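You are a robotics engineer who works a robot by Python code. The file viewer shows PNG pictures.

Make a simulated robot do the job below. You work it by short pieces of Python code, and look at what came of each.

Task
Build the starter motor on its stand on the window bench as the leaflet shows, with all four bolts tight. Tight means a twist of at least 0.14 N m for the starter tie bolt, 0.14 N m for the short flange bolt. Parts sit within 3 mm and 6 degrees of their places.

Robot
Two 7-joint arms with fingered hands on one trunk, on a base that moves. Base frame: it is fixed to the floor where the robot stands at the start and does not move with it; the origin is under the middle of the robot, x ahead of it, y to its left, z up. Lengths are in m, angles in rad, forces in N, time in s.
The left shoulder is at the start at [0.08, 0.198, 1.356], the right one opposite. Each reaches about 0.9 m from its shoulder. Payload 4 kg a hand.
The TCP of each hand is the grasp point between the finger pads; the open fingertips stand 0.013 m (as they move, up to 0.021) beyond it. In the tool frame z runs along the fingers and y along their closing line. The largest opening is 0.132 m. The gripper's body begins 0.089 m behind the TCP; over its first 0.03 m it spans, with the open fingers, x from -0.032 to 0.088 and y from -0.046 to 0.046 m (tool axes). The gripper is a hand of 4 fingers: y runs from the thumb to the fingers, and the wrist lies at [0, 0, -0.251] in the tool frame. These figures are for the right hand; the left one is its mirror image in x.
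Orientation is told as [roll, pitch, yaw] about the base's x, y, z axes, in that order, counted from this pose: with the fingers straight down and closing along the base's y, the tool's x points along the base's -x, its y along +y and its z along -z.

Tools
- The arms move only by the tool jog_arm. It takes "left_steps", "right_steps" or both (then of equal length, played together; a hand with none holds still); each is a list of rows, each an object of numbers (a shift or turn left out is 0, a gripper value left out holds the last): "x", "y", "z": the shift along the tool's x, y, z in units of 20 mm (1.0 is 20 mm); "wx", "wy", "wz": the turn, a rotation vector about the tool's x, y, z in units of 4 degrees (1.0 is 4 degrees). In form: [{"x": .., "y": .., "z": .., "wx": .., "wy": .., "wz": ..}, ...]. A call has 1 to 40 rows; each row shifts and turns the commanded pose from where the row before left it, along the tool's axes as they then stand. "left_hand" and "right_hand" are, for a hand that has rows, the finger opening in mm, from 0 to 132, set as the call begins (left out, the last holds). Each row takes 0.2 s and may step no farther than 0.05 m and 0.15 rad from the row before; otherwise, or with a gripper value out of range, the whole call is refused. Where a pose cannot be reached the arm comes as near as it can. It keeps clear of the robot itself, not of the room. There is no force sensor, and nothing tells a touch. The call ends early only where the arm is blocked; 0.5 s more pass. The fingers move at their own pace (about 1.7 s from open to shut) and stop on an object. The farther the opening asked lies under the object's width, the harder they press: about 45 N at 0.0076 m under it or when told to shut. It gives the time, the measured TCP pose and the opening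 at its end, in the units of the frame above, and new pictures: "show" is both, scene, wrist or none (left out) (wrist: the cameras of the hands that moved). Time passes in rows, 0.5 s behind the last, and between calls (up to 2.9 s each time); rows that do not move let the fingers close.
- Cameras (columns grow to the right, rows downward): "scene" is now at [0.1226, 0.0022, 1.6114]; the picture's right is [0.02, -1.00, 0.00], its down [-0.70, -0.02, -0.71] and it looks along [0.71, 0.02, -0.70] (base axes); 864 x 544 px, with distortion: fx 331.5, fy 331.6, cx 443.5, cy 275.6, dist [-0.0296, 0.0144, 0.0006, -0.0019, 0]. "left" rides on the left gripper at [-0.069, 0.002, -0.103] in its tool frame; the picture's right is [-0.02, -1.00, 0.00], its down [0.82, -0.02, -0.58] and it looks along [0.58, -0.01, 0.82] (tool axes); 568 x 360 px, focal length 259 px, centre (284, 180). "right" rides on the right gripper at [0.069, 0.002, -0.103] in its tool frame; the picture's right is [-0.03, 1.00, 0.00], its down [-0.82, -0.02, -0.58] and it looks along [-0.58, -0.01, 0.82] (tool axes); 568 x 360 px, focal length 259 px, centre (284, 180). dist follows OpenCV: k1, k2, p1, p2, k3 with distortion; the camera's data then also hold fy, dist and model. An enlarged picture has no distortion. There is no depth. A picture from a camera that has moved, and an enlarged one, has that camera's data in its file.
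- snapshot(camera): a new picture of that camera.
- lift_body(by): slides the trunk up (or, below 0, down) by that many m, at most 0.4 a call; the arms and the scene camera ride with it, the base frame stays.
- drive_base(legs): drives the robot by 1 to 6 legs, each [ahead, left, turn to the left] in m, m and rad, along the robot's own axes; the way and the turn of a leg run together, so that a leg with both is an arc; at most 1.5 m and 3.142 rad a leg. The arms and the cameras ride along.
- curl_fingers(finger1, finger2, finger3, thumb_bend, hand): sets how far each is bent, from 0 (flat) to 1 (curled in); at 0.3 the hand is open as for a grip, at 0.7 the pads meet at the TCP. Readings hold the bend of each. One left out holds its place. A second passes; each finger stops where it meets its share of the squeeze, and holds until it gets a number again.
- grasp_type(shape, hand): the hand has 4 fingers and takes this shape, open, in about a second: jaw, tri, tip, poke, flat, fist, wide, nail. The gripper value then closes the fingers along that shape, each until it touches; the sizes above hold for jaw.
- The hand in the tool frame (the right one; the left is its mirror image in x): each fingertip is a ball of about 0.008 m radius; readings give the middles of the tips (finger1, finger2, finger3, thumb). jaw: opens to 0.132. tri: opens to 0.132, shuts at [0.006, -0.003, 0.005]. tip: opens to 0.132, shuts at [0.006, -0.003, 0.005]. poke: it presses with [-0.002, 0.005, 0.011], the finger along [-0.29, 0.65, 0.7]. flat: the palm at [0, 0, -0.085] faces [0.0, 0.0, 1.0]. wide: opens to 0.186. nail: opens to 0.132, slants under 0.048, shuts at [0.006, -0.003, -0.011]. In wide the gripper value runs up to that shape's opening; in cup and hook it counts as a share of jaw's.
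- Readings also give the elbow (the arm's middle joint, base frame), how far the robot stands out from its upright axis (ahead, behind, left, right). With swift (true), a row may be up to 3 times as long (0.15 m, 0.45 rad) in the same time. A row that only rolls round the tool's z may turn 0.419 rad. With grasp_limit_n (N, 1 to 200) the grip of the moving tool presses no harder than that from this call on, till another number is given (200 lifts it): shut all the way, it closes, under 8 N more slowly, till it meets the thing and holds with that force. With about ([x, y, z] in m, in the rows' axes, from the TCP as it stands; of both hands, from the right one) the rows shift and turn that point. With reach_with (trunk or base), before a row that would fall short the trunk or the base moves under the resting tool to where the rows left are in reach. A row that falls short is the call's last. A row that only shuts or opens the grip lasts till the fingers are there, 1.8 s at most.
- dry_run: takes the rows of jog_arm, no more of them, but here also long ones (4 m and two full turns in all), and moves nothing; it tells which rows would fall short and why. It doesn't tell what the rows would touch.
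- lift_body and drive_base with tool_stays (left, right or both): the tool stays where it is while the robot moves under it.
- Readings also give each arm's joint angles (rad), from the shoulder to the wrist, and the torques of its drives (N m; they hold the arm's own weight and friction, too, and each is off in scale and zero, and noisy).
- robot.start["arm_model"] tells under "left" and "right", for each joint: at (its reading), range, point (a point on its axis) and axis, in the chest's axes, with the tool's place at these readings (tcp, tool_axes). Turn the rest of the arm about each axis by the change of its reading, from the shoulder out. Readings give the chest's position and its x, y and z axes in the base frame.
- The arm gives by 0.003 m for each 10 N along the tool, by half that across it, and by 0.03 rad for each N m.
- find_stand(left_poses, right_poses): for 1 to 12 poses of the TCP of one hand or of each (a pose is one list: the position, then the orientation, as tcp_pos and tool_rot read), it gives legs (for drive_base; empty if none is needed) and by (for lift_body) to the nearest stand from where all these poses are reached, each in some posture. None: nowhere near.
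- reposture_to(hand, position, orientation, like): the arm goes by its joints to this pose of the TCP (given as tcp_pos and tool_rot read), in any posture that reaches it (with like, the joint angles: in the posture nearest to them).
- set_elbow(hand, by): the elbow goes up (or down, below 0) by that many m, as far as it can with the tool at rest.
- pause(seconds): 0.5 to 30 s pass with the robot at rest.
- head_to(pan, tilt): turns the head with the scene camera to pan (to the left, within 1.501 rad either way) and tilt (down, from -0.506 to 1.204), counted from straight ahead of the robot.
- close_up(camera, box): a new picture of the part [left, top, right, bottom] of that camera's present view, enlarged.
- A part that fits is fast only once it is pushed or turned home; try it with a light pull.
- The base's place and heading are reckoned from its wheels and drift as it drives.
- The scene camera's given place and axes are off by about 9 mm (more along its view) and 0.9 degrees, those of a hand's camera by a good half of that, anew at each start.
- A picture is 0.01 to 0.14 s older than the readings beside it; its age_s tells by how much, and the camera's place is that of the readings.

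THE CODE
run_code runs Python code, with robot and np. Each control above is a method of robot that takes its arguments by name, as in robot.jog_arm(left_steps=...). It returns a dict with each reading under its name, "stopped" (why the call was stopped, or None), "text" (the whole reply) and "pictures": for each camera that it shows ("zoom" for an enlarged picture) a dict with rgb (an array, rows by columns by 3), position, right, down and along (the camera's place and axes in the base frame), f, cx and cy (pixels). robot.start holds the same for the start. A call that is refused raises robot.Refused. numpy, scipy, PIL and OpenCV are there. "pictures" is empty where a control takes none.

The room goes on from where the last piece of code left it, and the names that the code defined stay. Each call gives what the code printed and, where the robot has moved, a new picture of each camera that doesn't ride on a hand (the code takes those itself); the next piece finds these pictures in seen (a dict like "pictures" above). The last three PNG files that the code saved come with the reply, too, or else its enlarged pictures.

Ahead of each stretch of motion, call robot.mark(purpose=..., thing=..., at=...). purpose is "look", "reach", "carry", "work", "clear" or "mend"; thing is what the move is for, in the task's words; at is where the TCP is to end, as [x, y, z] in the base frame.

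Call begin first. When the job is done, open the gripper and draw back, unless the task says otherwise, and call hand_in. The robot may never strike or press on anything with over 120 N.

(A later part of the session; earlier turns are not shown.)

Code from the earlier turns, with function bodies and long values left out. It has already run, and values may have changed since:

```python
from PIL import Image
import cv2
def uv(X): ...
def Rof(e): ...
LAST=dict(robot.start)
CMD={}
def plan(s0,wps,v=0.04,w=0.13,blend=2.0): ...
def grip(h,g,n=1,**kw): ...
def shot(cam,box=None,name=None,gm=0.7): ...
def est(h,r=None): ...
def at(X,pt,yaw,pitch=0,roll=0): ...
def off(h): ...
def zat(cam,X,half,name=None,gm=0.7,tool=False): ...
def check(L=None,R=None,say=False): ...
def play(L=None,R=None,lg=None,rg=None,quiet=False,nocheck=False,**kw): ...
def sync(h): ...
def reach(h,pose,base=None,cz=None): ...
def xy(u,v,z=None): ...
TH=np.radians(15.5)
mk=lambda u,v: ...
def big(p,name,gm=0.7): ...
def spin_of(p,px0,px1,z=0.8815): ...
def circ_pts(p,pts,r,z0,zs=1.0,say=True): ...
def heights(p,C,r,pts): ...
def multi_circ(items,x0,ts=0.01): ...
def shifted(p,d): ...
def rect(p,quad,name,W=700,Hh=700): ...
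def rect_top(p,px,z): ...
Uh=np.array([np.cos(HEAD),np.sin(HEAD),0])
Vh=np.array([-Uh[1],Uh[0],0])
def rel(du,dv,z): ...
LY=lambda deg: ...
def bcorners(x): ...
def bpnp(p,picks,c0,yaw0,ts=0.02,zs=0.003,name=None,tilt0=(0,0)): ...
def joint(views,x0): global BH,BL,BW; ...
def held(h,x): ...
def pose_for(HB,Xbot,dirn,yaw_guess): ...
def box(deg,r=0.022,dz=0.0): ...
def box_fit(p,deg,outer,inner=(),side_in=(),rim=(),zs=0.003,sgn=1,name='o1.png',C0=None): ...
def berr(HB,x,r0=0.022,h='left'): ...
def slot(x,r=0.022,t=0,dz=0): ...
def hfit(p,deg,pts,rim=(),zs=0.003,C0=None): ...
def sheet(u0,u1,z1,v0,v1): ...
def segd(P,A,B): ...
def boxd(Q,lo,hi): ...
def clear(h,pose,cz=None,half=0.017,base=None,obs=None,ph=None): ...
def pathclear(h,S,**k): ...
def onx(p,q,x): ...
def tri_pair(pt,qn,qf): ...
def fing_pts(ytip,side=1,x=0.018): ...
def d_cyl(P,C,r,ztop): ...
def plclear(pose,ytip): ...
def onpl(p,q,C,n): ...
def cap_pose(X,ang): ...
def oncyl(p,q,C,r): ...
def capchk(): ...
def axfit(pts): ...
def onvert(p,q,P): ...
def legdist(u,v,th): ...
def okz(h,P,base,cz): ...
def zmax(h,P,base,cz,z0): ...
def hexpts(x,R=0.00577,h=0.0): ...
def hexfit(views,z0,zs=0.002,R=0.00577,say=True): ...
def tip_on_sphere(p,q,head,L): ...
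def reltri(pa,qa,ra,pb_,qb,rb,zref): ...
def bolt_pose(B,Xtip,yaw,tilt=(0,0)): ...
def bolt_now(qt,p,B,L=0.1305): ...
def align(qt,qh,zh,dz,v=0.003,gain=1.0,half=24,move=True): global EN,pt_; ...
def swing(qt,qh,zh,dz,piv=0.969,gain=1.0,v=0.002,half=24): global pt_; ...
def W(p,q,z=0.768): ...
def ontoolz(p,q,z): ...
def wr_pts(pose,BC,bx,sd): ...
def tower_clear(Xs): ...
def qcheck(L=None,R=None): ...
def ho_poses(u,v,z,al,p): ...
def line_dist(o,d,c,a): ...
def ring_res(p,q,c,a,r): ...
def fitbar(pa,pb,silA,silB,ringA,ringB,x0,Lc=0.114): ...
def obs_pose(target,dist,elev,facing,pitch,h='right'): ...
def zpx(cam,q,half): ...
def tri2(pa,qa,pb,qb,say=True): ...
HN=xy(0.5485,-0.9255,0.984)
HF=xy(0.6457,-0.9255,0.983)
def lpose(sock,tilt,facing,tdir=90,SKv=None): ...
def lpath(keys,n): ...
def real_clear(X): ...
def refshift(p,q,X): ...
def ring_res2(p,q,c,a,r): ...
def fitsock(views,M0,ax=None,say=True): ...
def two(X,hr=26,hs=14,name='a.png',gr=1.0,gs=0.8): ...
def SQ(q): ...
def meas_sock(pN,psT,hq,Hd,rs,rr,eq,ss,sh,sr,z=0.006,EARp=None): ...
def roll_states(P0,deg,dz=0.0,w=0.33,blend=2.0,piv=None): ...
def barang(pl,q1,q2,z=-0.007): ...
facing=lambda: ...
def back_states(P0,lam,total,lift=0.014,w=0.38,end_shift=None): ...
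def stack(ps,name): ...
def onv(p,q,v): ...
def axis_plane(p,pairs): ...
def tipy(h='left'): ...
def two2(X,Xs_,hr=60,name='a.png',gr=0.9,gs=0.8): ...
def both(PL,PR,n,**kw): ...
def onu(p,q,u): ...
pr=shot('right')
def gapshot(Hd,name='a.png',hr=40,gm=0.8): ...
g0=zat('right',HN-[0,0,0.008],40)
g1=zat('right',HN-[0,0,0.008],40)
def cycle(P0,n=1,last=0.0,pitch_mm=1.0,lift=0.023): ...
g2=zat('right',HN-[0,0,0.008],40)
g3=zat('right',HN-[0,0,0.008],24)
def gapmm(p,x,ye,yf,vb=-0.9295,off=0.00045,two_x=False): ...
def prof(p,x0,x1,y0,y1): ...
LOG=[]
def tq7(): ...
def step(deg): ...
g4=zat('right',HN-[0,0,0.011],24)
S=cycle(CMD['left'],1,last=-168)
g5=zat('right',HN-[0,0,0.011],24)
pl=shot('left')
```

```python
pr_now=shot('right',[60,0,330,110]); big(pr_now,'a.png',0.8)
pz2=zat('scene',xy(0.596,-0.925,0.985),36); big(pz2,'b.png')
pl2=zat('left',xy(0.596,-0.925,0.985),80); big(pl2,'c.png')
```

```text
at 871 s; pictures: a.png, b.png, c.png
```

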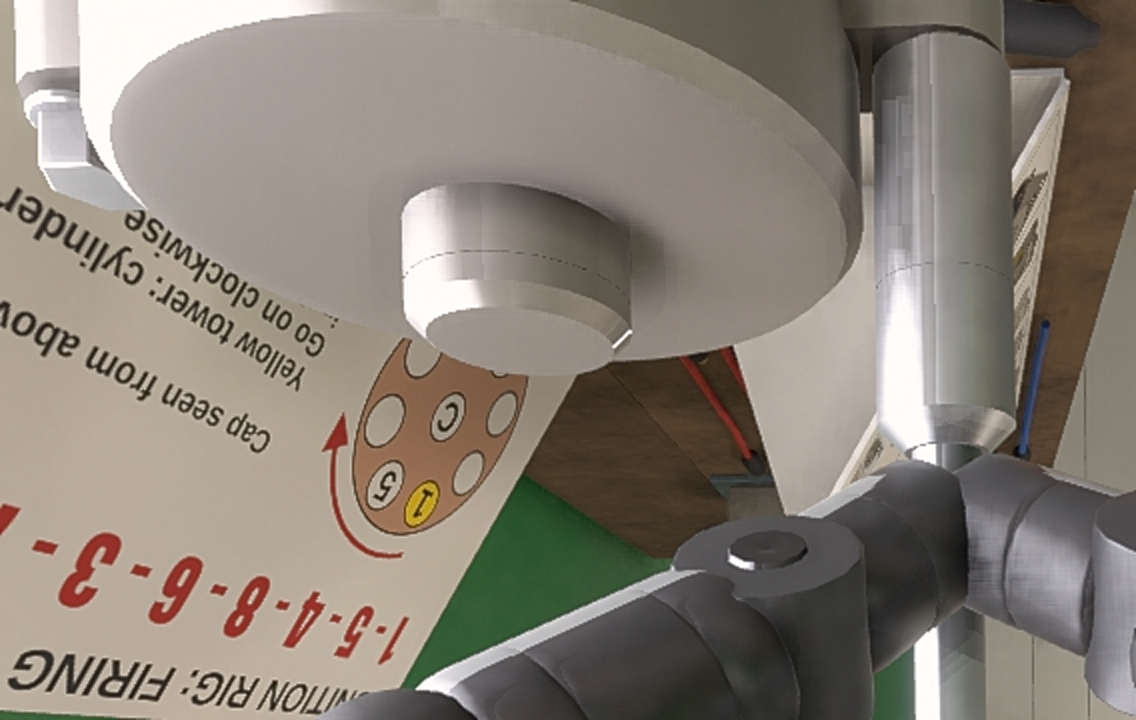

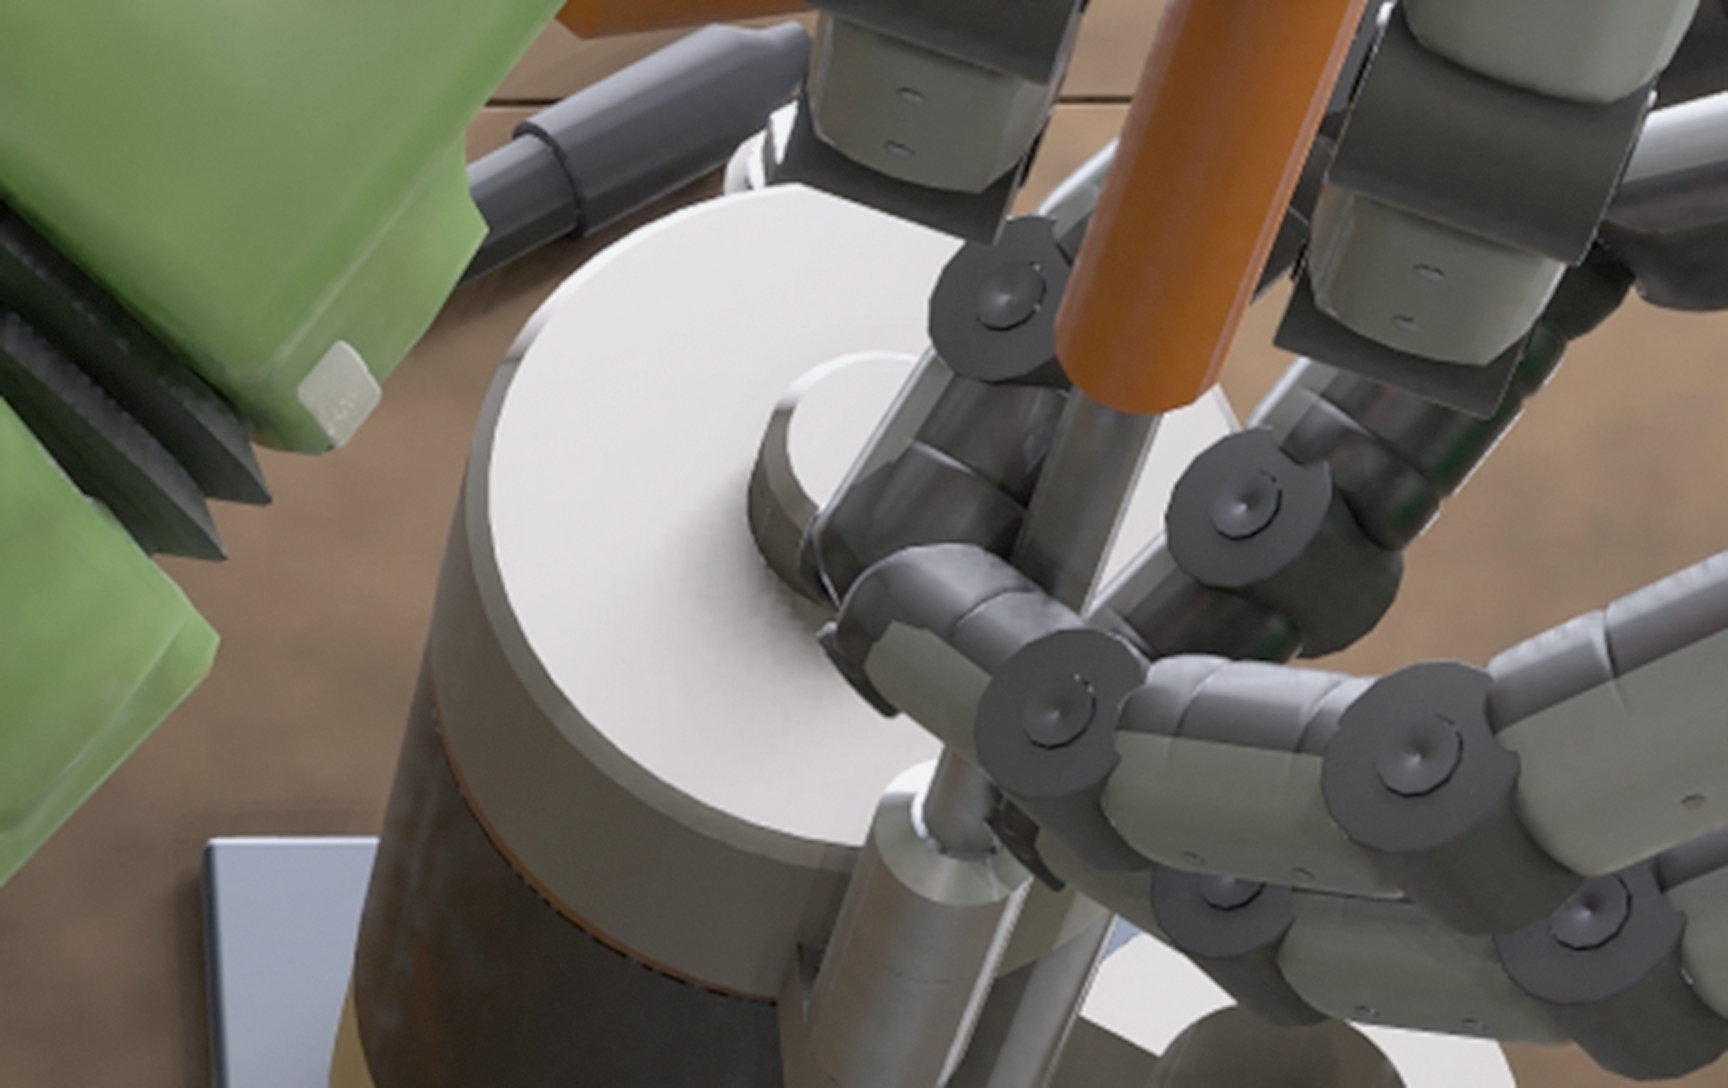

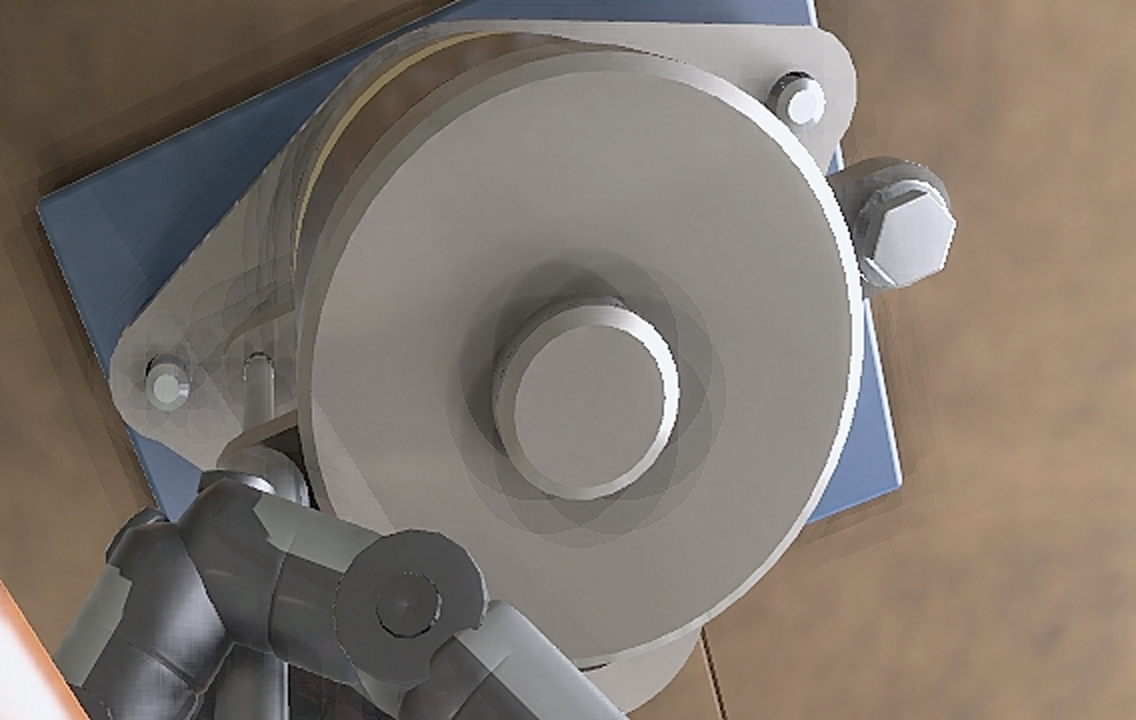

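```python
pn=shot('right')
a=cv2.resize(pr['rgb'][0:110,50:320],None,fx=5,fy=5,interpolation=cv2.INTER_CUBIC); b=cv2.resize(pn['rgb'][0:110,50:320],None,fx=5,fy=5,interpolation=cv2.INTER_CUBIC)
Image.fromarray(np.vstack([a,b])).save('a.png')
pf=shot('right',[55,0,115,38]); big(pf,'b.png',1.4)
print(uv(pr['position']),uv(pn['position']))
m=np.dstack([g4['rgb'].mean(2),g5['rgb'].mean(2),g5['rgb'].mean(2)]).astype(np.uint8); Image.fromarray(cv2.resize(m,None,fx=2,fy=2,interpolation=cv2.INTER_CUBIC)).save('c.png')
```

```text
[ 0.5467 -1.0502  1.0517] [ 0.5461 -1.0489  1.0533]
at 871 s; pictures: a.png, b.png, c.png
```

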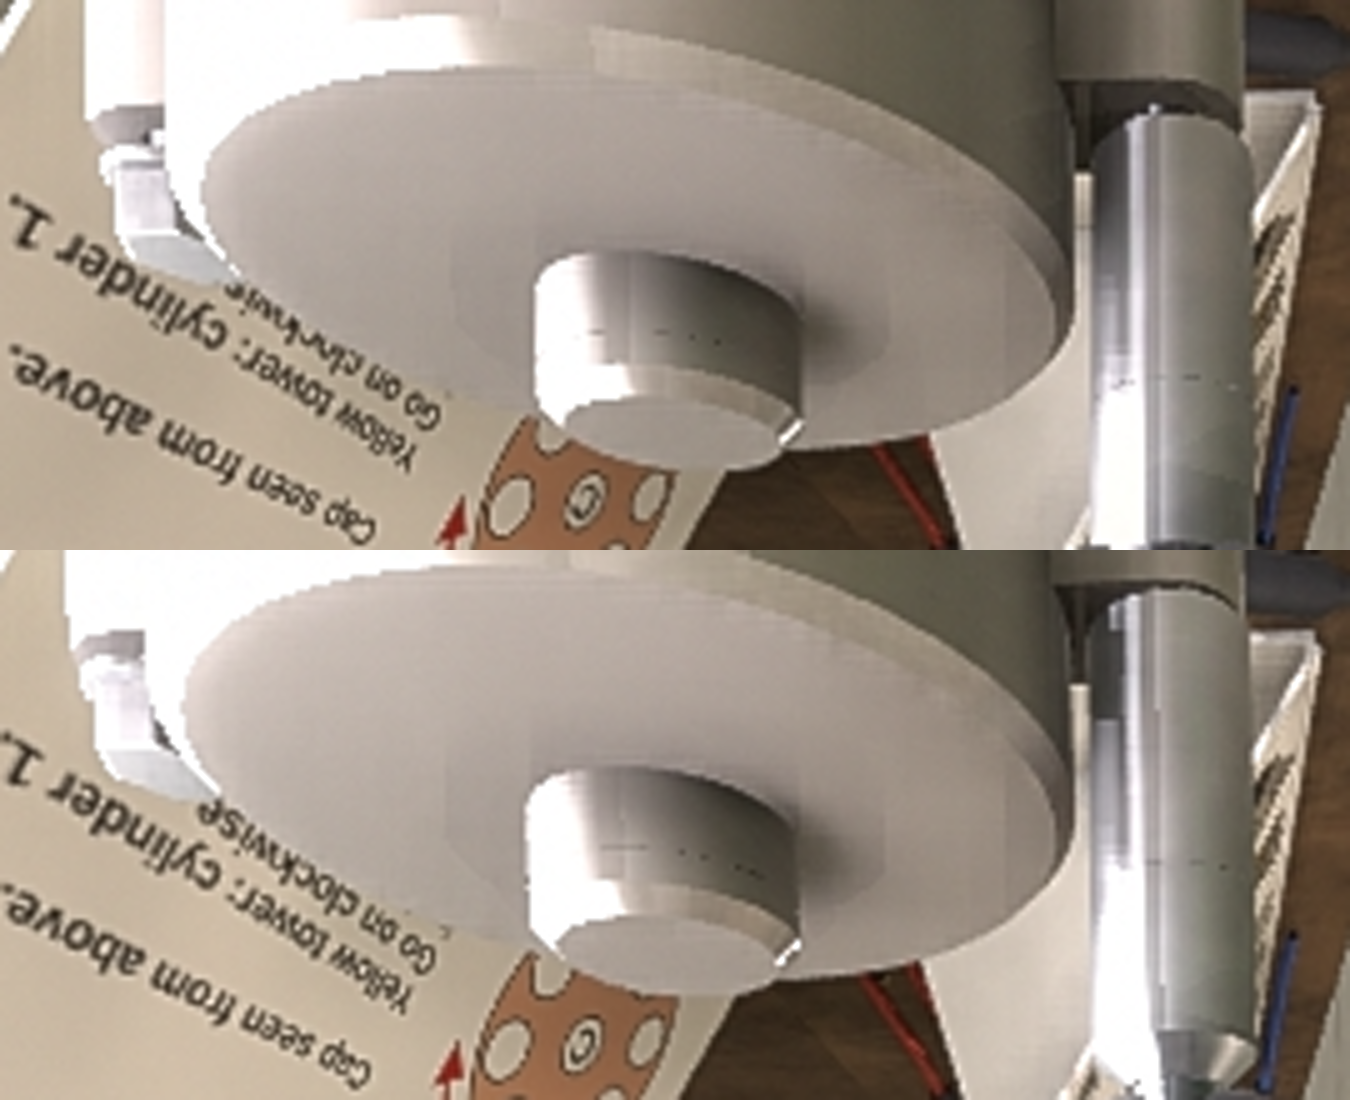

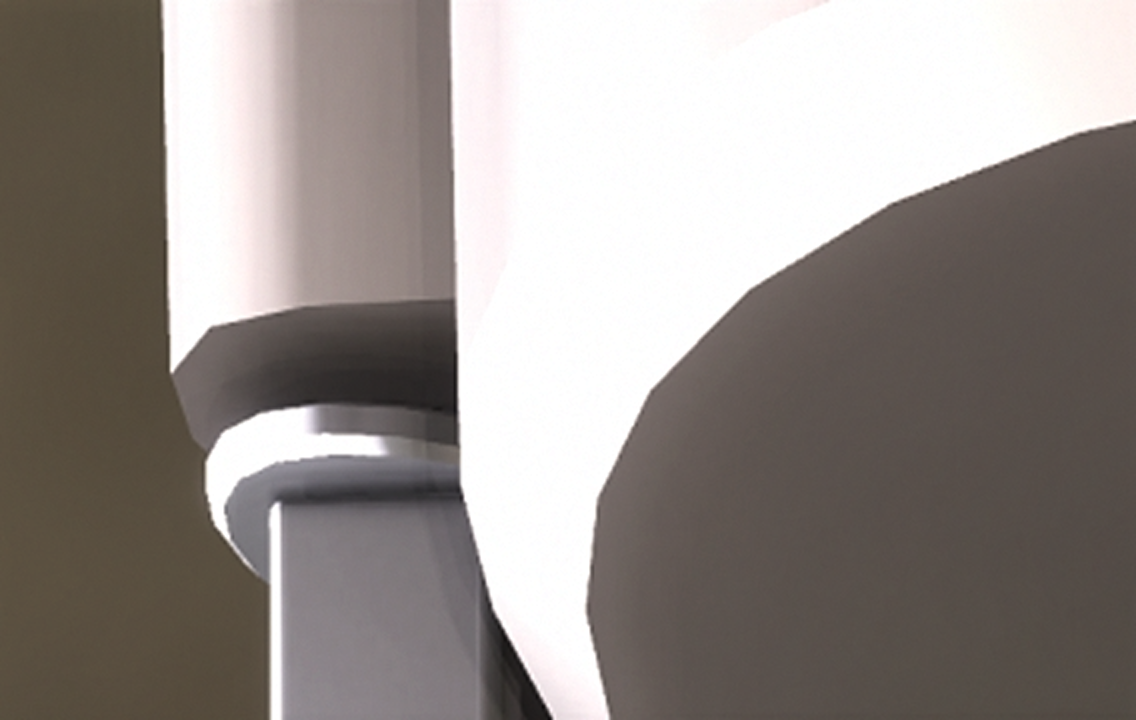

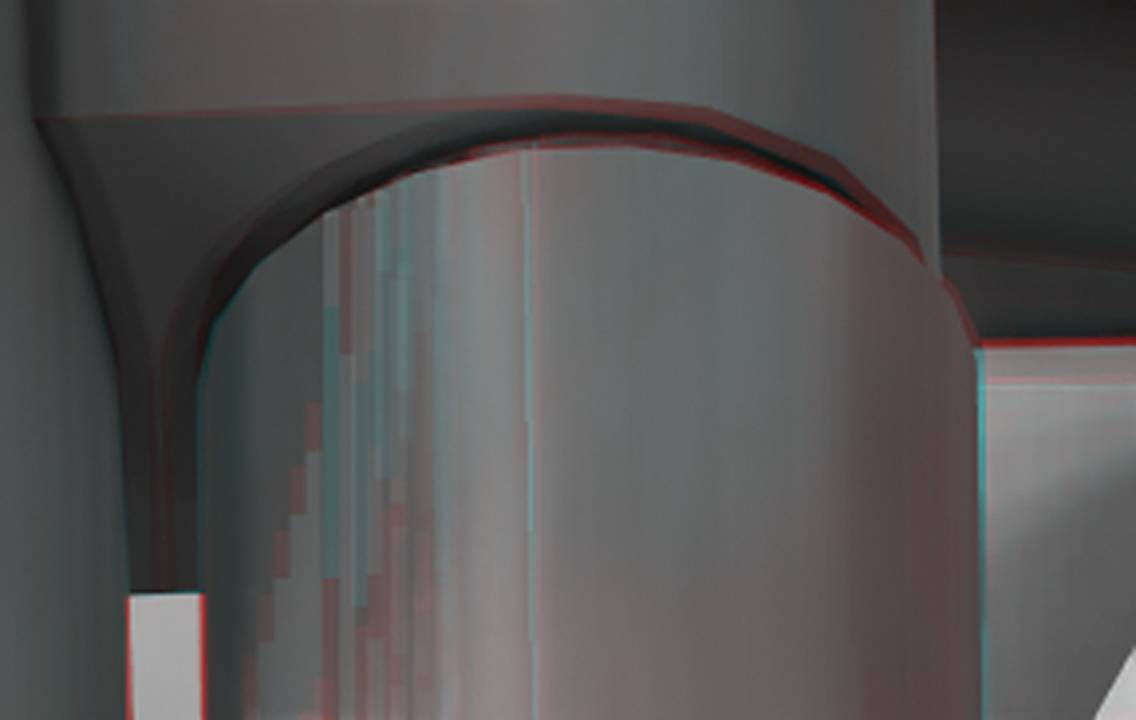

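```python
ims=[shot('right',[55,0,115,38])['rgb']]
for k in range(3):
    step(12); ims.append(shot('right',[55,0,115,38])['rgb'])
    if abs(tq7()-0.055)>0.15: break
while len(ims)<4: ims.append(ims[-1]*0)
Image.fromarray(np.vstack([np.hstack(ims[:2]),np.hstack(ims[2:])])).save('b.png')
g6=zat('right',HN-[0,0,0.011],24); big(g6,'a.png',0.7); print(prof(g6,265,285,0,120))
```

```text
(np.float64(-125.9), 0.05, 0, [28.0, 28.1, -27.8, -28.2], -1.864)
(np.float64(-137.8), 0.01, 2, [28.0, 28.1, -27.8, -28.2], -2.079)
(np.float64(-150.0), 0.05, -1, [28.0, 28.1, -27.6, -28.2], -2.306)
[(29.5, np.float64(-7.1)), (41.5, np.float64(-3.5)), (45.5, np.float64(-2.8)), (47.5, np.float64(-2.9)), (51.5, np.float64(-3.3)), (54.5, np.float64(-2.5)), (59.5, np.float64(12.8)), (65.5, np.float64(12.0))]
at 873 s; pictures: scene, b.png, a.png
```

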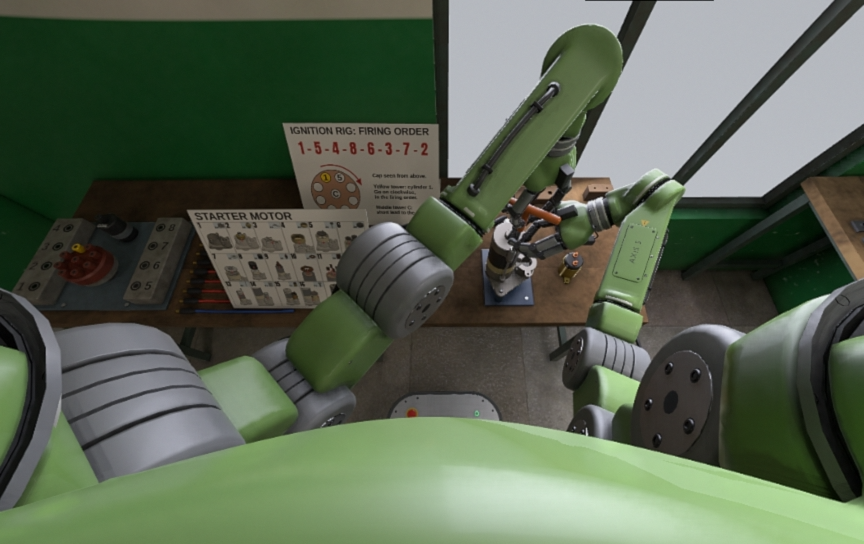

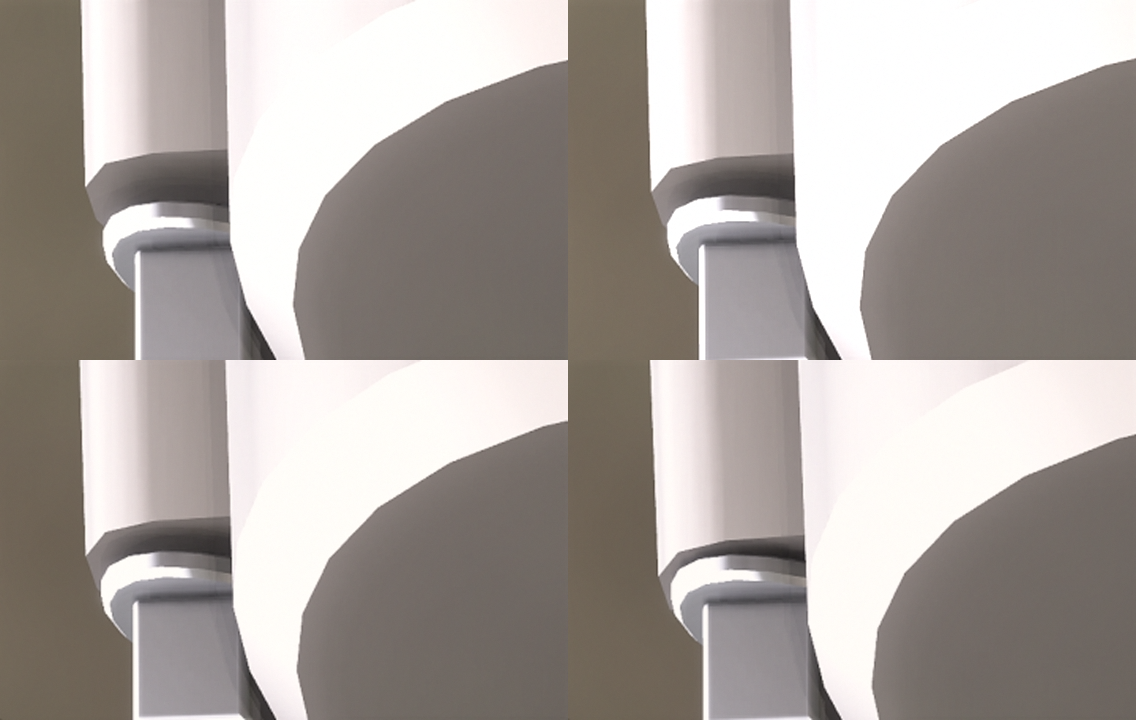

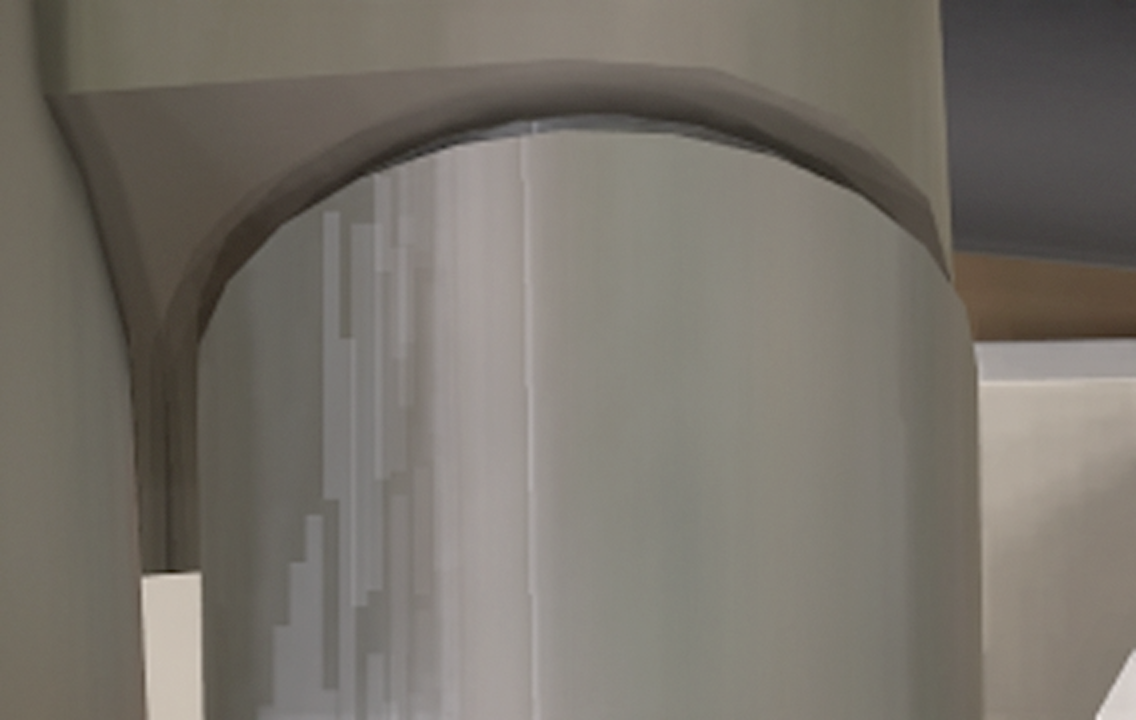

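```python
P0=CMD['left'].copy()
a=P0.copy(); a[5]+=np.radians(126); b=a.copy(); b[5]-=np.radians(31); b[2]-=0.0095
S=plan(P0,[(a,0.04,0.36),(a,),(b,0.005,0.25)] if False else [(a,0.04,0.36)],blend=1.5)
S=np.vstack([S,plan(a,[(b,0.005,0.25)],blend=1.5)])
robot.mark(purpose='work',thing='ease near tie bolt until cap lies level',at=[float(x) for x in b[:3]])
play(L=S,swift=True); sync('right')
im1=shot('right',[55,0,115,38])['rgb']; g7=zat('right',HN-[0,0,0.011],24)
Image.fromarray(np.hstack([im1,g7['rgb']])).save('b.png')
pl=shot('left'); big(pl,'l.png'); print(facing(),tipy('right'))
```

```text
left t 875.5 pos [ 0.7752 -0.7459  1.1578] rot [ 0.0014 -0.0031  2.4558] err mm [-0.2  1.1 -1.5] mrad [ 1. -3. -0.] grip 0.0411
   q [-0.766, 0.312, 1.395, 0.246, 1.028, -2.553, -0.733] tq [0.95, 13.98, 13.21, 6.26, -0.01, 0.09, 0.05] elbow [0.5158, -0.6063, 1.3308] chest z 1.4312
-54.945700277487646 [5.2, 6.9, -3.8, -3.8]
at 876 s; pictures: scene, b.png, l.png
```

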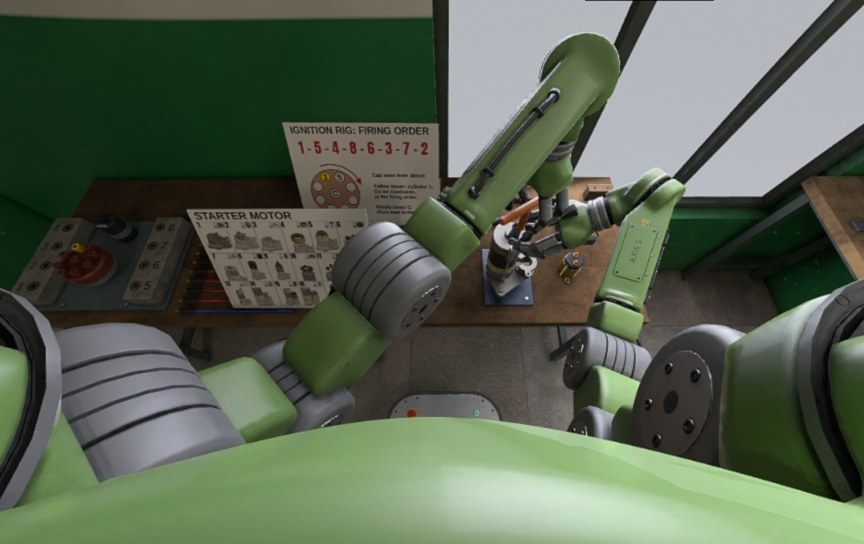

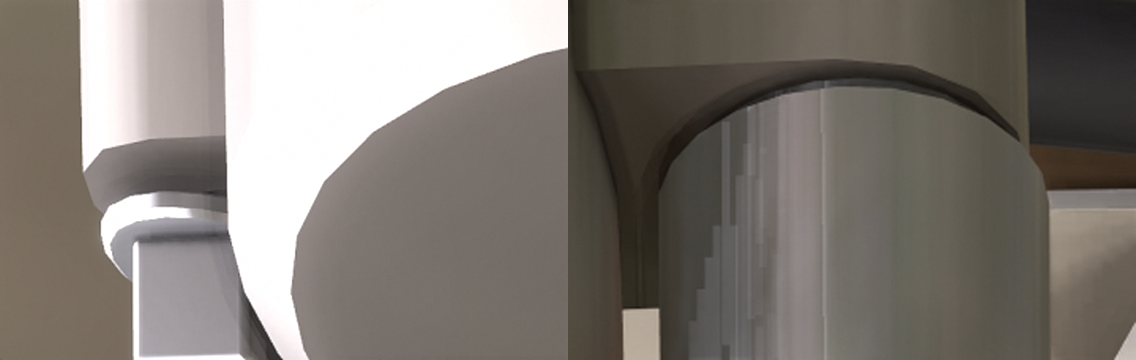

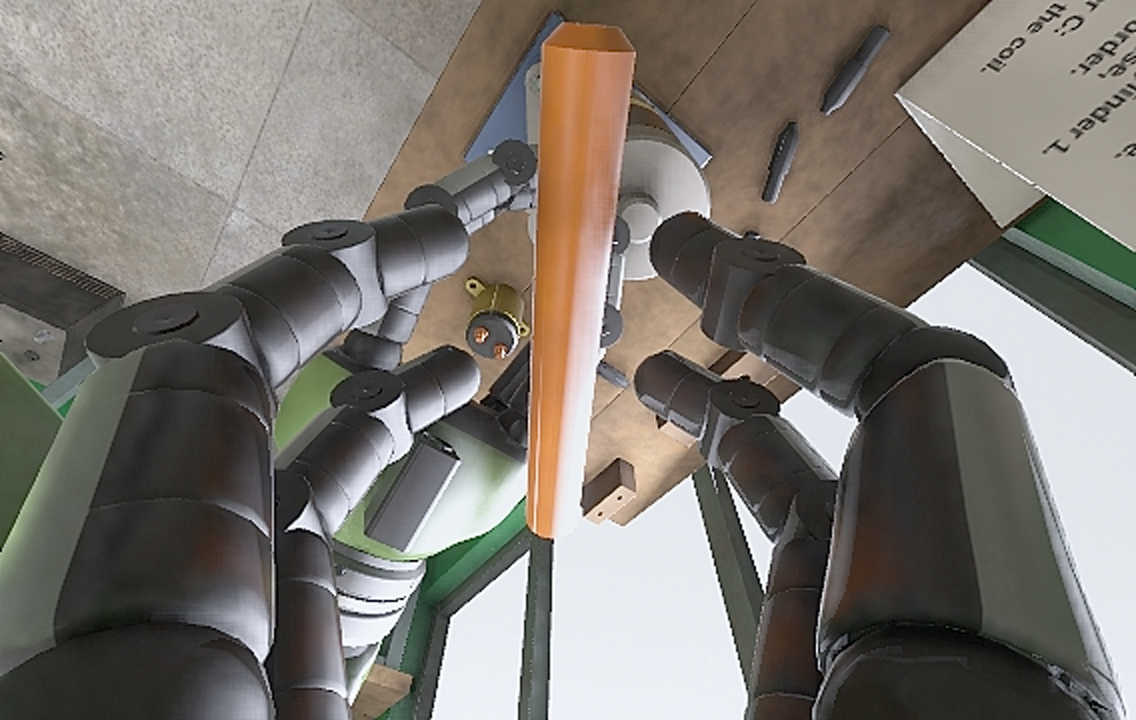

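```python
def unwrap(P,h): 
    P=P.copy(); P[5]+=2*np.pi*np.round((CMD[h][5]-P[5])/(2*np.pi)); return P
PR_near=CMD['right'].copy(); PL_near=CMD['left'].copy()
PL=unwrap(np.r_[xy(0.6442,-0.9293,1.1715),0,0,LY(0)],'left')
PR=np.r_[xy(0.6455,-0.9318,1.058),0,np.radians(-54),TH+np.pi/2]
def two_path(PL,PR,up,n_mid=7):
    out={}
    for h,P in (('left',PL),('right',PR)):
        P0=CMD[h]; K=[]
        a=P0.copy(); a[2]+=0.013
        b=P0+(P-P0)*0.12; b[2]=P0[2]+up*0.9; c=P0+(P-P0)*0.9; c[2]=P0[2]+up; d=P.copy(); d[2]+=0.008
        T=np.cumsum([0,2.5,2.5,n_mid,2.5,2]); K=np.array([P0,a,b,c,d,P]); bl=2.0; N=int(np.ceil(T[-1]+bl)); T=T*(N-bl)/T[-1]
        out[h]=np.array([[np.interp(np.linspace(k-bl,k,21) if k<N else [N],T,K[:,j]).mean() for j in range(6)] for k in range(1,N+1)])
    return out['left'],out['right']
SL,SR=two_path(PL,PR,0.043)
print(check(L=SL,R=SR,say=True))
for l,r in zip(SL[::2],SR[::2]): print(np.round(uv(l[:3]),4),np.round(uv(r[:3]),4),real_clear(l[:3]-[0,0,0.184]))
```

```text
right hand would fall short: row 14, 18 (row 14: joint 5, 6 at its end (1 is at the shoulder); short by 0.009 m and 0.017 rad; another posture of the arm reaches the last pose; with reach_with the robot looks for a place from which the rows are in reach)
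left fingertips at the last pose, as now bent (base frame): [[0.86, -0.754, 1.164], [0.895, -0.744, 1.165], [0.879, -0.69, 1.164], [0.844, -0.7, 1.164]]
right fingertips at the last pose, as now bent (base frame): [[0.868, -0.732, 1.037], [0.861, -0.713, 1.066], [0.871, -0.709, 1.066], [0.877, -0.731, 1.036]]
False
[ 0.5475 -0.9271  1.1606] [ 0.5481 -0.9307  1.0494] 0
[ 0.5478 -0.9271  1.1697] [ 0.5483 -0.9308  1.0584] 1
[ 0.5539 -0.9272  1.1865] [ 0.5545 -0.9308  1.0753] 13
[ 0.5681 -0.9275  1.1984] [ 0.5687 -0.931   1.0872] 13
[ 0.5889 -0.928   1.1997] [ 0.5898 -0.9312  1.0884] 12
[ 0.6098 -0.9285  1.2009] [ 0.6108 -0.9314  1.0896] 13
[ 0.63  -0.929  1.201] [ 0.6312 -0.9316  1.0897] 18
[ 0.6407 -0.9292  1.1878] [ 0.6419 -0.9318  1.0752] 14
[ 0.6442 -0.9293  1.1754] [ 0.6455 -0.9318  1.0619] 1
[ 0.6442 -0.9293  1.1715] [ 0.6455 -0.9318  1.058 ] 0
at 876 s; pictures: scene
```

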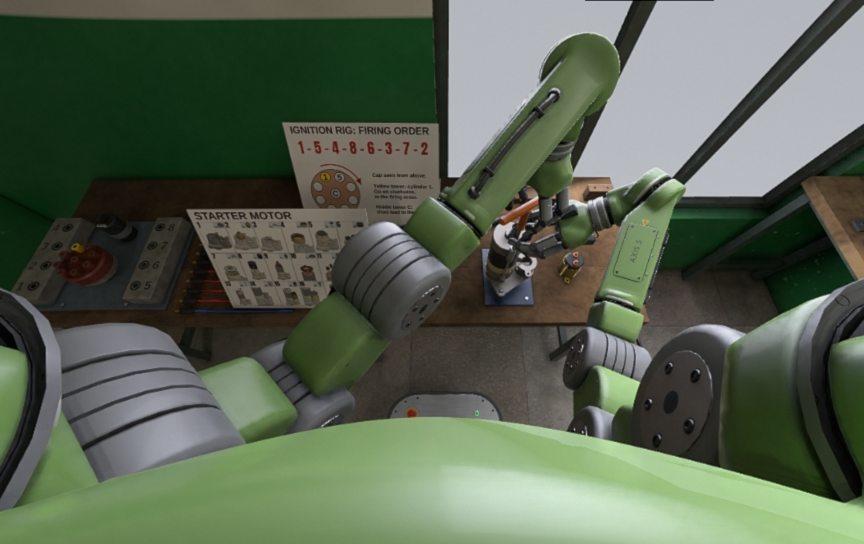

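```python
PR0=np.r_[xy(0.5485-0.0003,-0.9318,1.046),0,np.radians(-54),TH+np.pi/2]
SH_R=Rof(PR0[3:]).T@(xy(0.5485,-0.9255,1.046)-PR0[:3]); print('shaft point in right tool',SH_R)
def ring_pose(Hd,z,fc,pitch=-54): return at(np.r_[Hd[:2],z],SH_R,TH+np.radians(fc),pitch=np.radians(pitch))
for fc in (85,95,100,105,110):
    PR=ring_pose(HF,1.058,fc); SL,SR=two_path(PL,PR,0.043)
    lo=PR.copy(); lo[2]-=0.013
    ok,t=qcheck(R=np.vstack([SR,lo]),L=SL); print(fc,reach('right',PR),reach('right',lo),ok,t[:120])
```

```text
shaft point in right tool [-0.0037 -0.0003  0.0051]
85 (-20, np.float64(0.483), (-12, 11)) (-20, np.float64(0.483), (-14, 9)) False right hand would fall short: row 11, 14, 17, 20 (row 11: joint 5, 6 at its end (1 is at the shoulder); short by 0.013 m 
95 (-19, np.float64(0.517), (-13, 5)) (-19, np.float64(0.517), (-14, 5)) False right hand would fall short: row 20 (row 20: joint 5, 6 at its end (1 is at the shoulder); short by 0.006 m and 0.0 rad;
100 (-18, np.float64(0.534), (-14, 0)) (-18, np.float64(0.534), (-15, 0)) True 
105 (-17, np.float64(0.55), (-15, -5)) (-17, np.float64(0.55), (-16, -5)) True 
110 (-16, np.float64(0.565), (-16, -10)) (-16, np.float64(0.565), (-18, -10)) True
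at 876 s; pictures: scene
```

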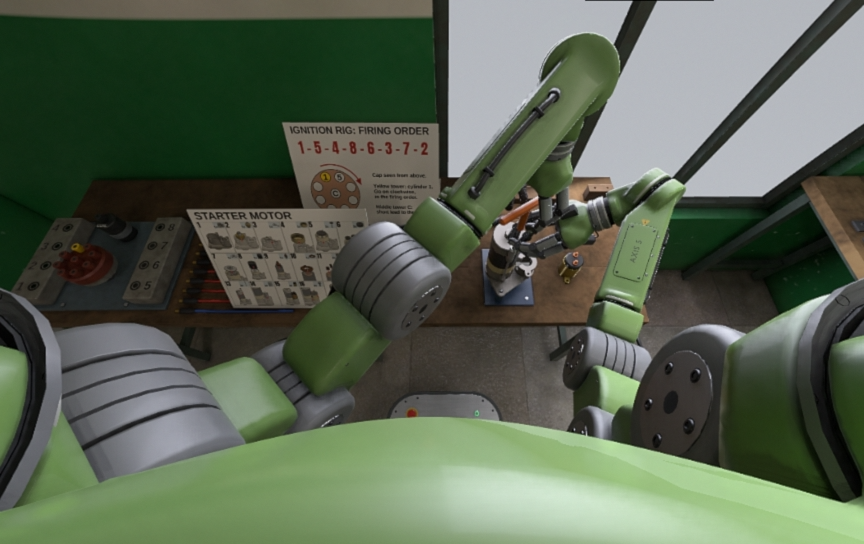

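```python
robot.mark(purpose='reach',thing='wrench bar (fingers under it)',at=[float(x) for x in CMD['left'][:3]])
grip('left',3,n=2,grasp_limit_n=10,quiet=True); print(tipy())
pl=shot('left'); big(pl,'l.png')
PR=ring_pose(HF,1.058,103); SL,SR=two_path(PL,PR,0.043)
print(check(L=SL,R=SR))
```

```text
[5.1, 5.2, -7.6, -9.8]
True
at 879 s; pictures: scene, l.png
```

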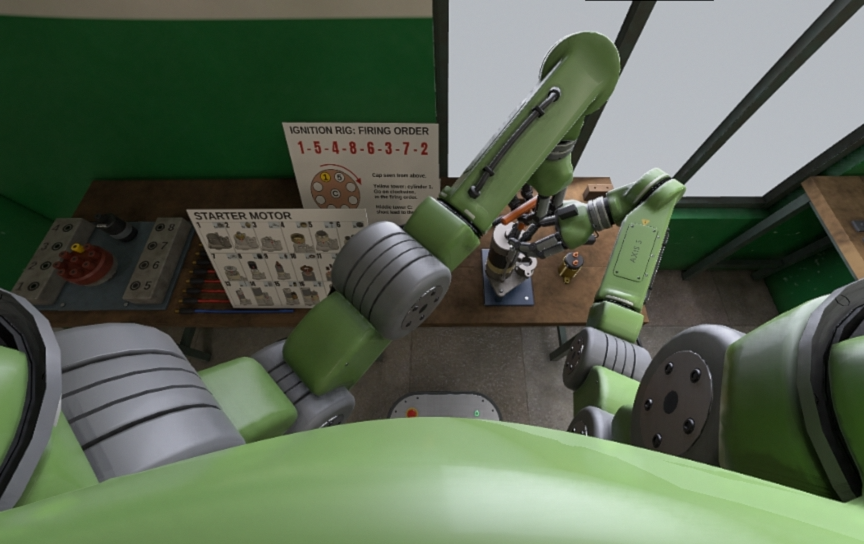

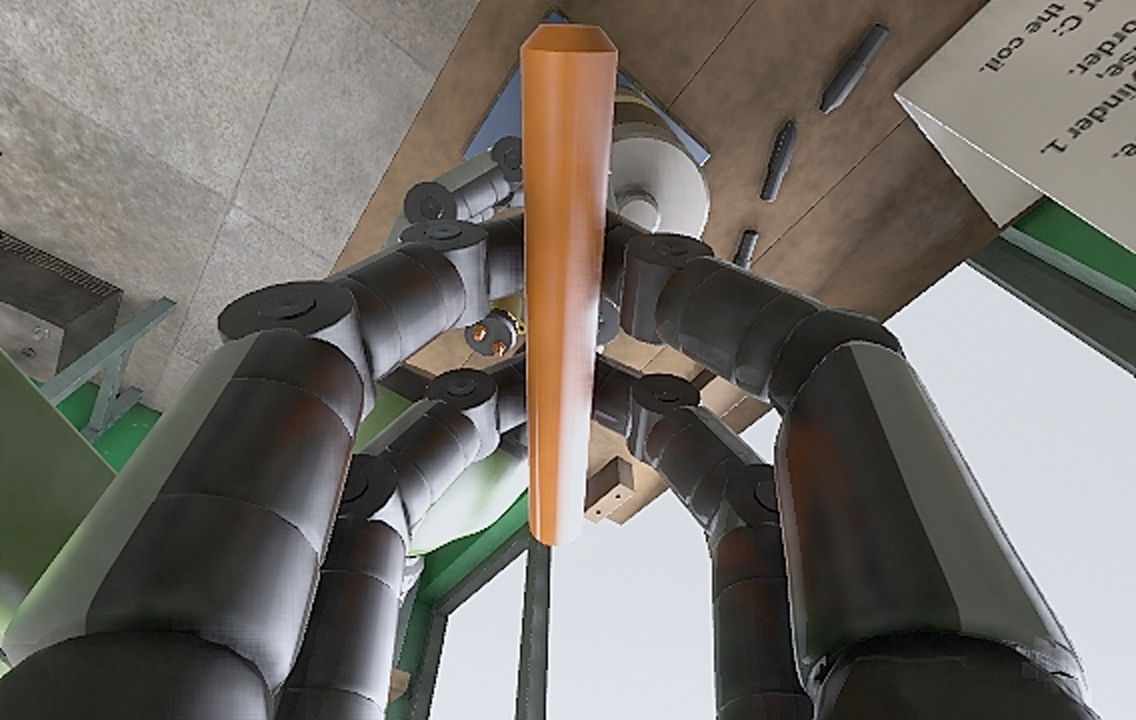

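```python
robot.mark(purpose='carry',thing='socket wrench to far tie bolt',at=[float(x) for x in PL[:3]])
play(L=SL,R=SR); print(tipy(),tipy('right'))
pN,psT=two2(HF+[0,0,0.0],HF+[0,0,0.01],hr=40)
pl=shot('left'); big(pl,'l.png')
```

```text
left t 883.7 pos [ 0.8688 -0.7217  1.1706] rot [-0.0011  0.0033 -2.872 ] err mm [-0.3  1.7 -0.9] mrad [-1.  3. -4.] grip 0.0025
   q [-0.656, 0.799, 0.899, 0.218, 0.953, -2.463, 0.042] tq [0.29, 19.42, 14.56, 7.13, -0.03, 0.07, 0.01] elbow [0.5849, -0.6104, 1.3539] chest z 1.4147
right t 883.7 pos [ 0.8726 -0.7247  1.0553] rot [ 0.0088 -0.9388  2.0667] err mm [ 0.3  0.2 -2.7] mrad [ 9.  4. -2.] grip 0.0
   q [0.304, 0.379, 0.819, 0.408, 2.843, 2.728, -1.482] tq [-0.58, 14.57, 11.93, 4.03, 0.48, 0.48, 0.03] elbow [0.6628, -0.8927, 1.2321] chest z 1.4147
[7.2, 6.7, -10.3, -9.8] [5.7, 7.4, -3.8, -5.2]
at 886 s; pictures: scene, a.png, l.png
```

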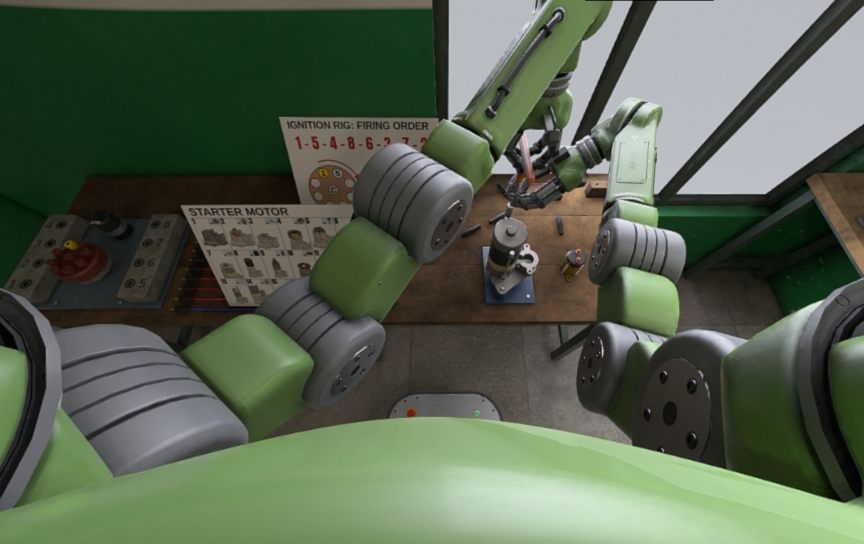

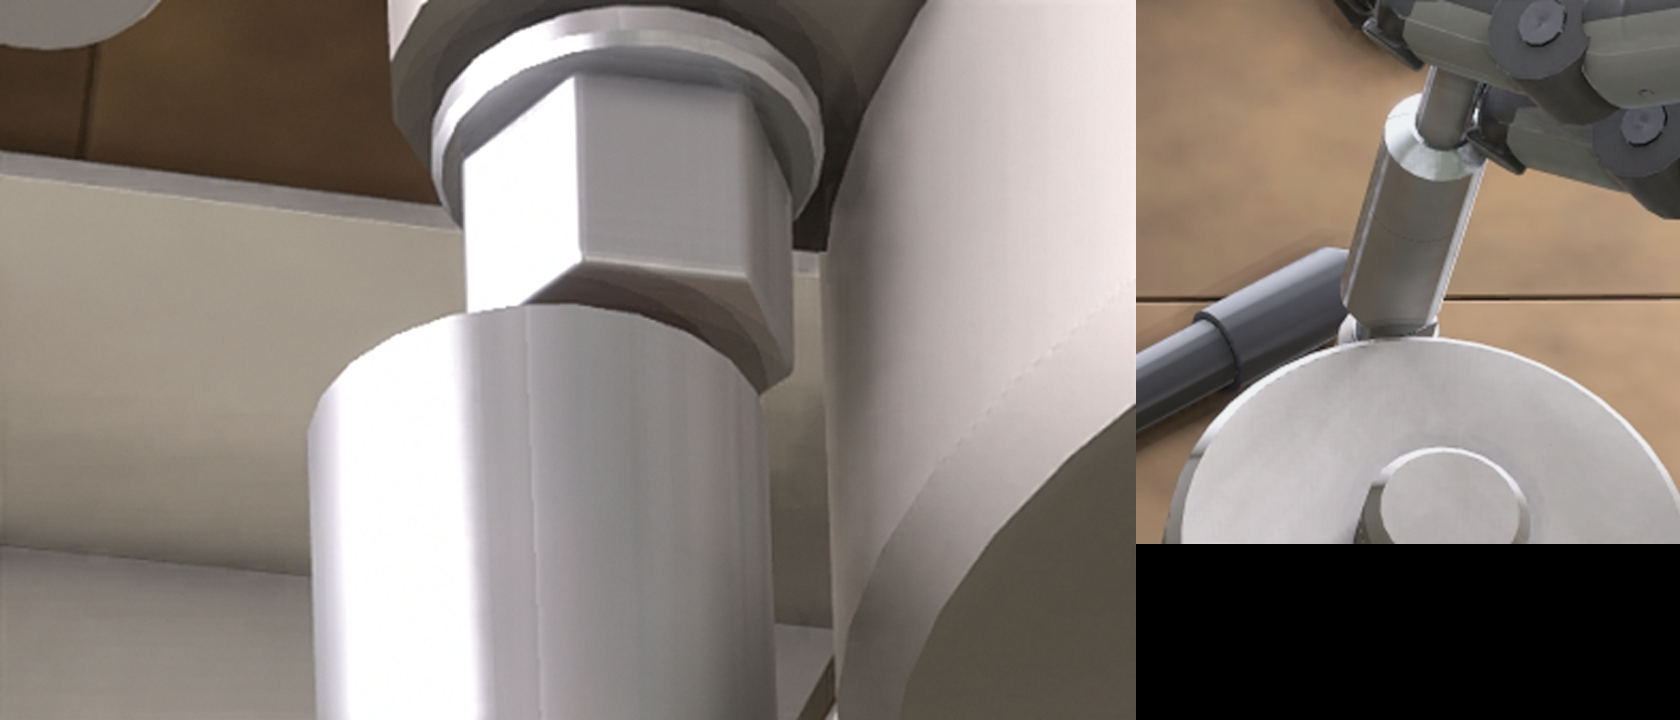

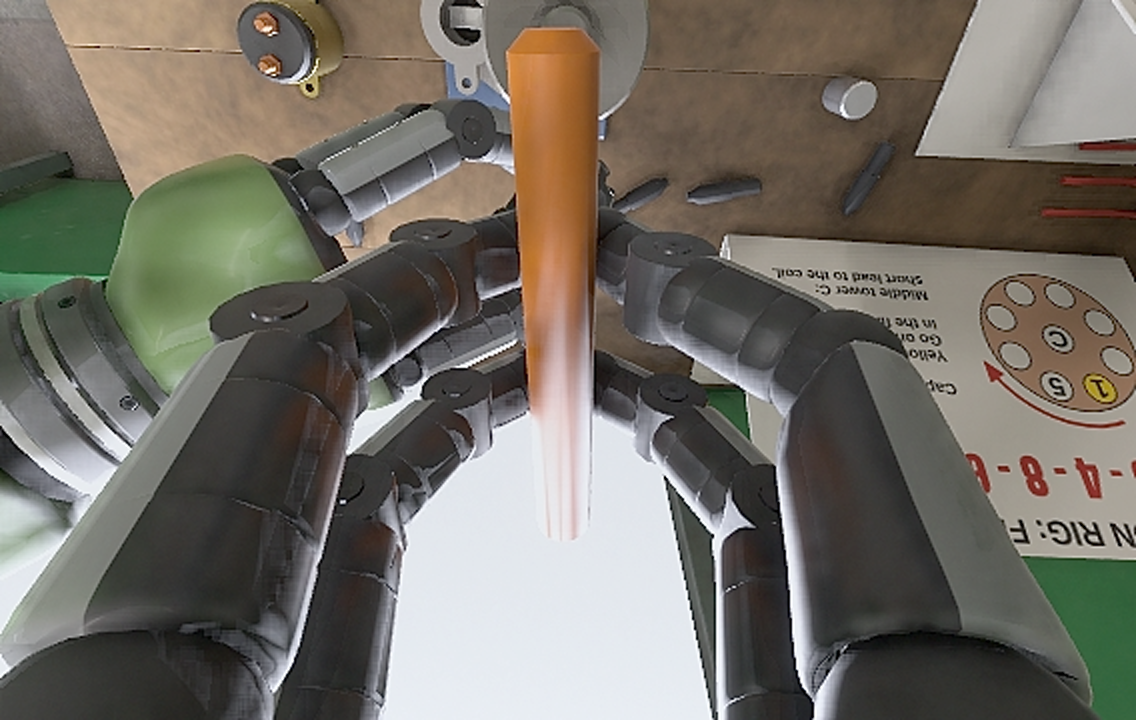

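```python
def shift_both(du,dv,dz,n=3,**kw):
    d=np.r_[(du*Uh+dv*Vh+[0,0,dz])*1e-3,0,0,0]; eL,eR=est('left'),est('right')
    both(CMD['left']+d,CMD['right']+d,n,quiet=True,**kw)
    print('moved L',np.round(uv((est('left')-eL)[:3])*1000,1),'R',np.round(uv((est('right')-eR)[:3])*1000,1),tipy(),tipy('right'))
robot.mark(purpose='work',thing='guide socket onto far tie bolt',at=[float(x) for x in CMD['left'][:3]-[0,0,0.012]])
shift_both(-2.6,-2.6,-0.7)
pN,psT=two2(HF+[0,0,0.0],HF+[0,0,0.01],hr=40)
```

```text
moved L [-3.7 -2.5 -1.4] R [-3.6 -2.4 -2.5] [7.3, 6.3, -10.3, -9.7] [4.6, 3.7, -3.5, -3.6]
at 887 s; pictures: scene, a.png
```

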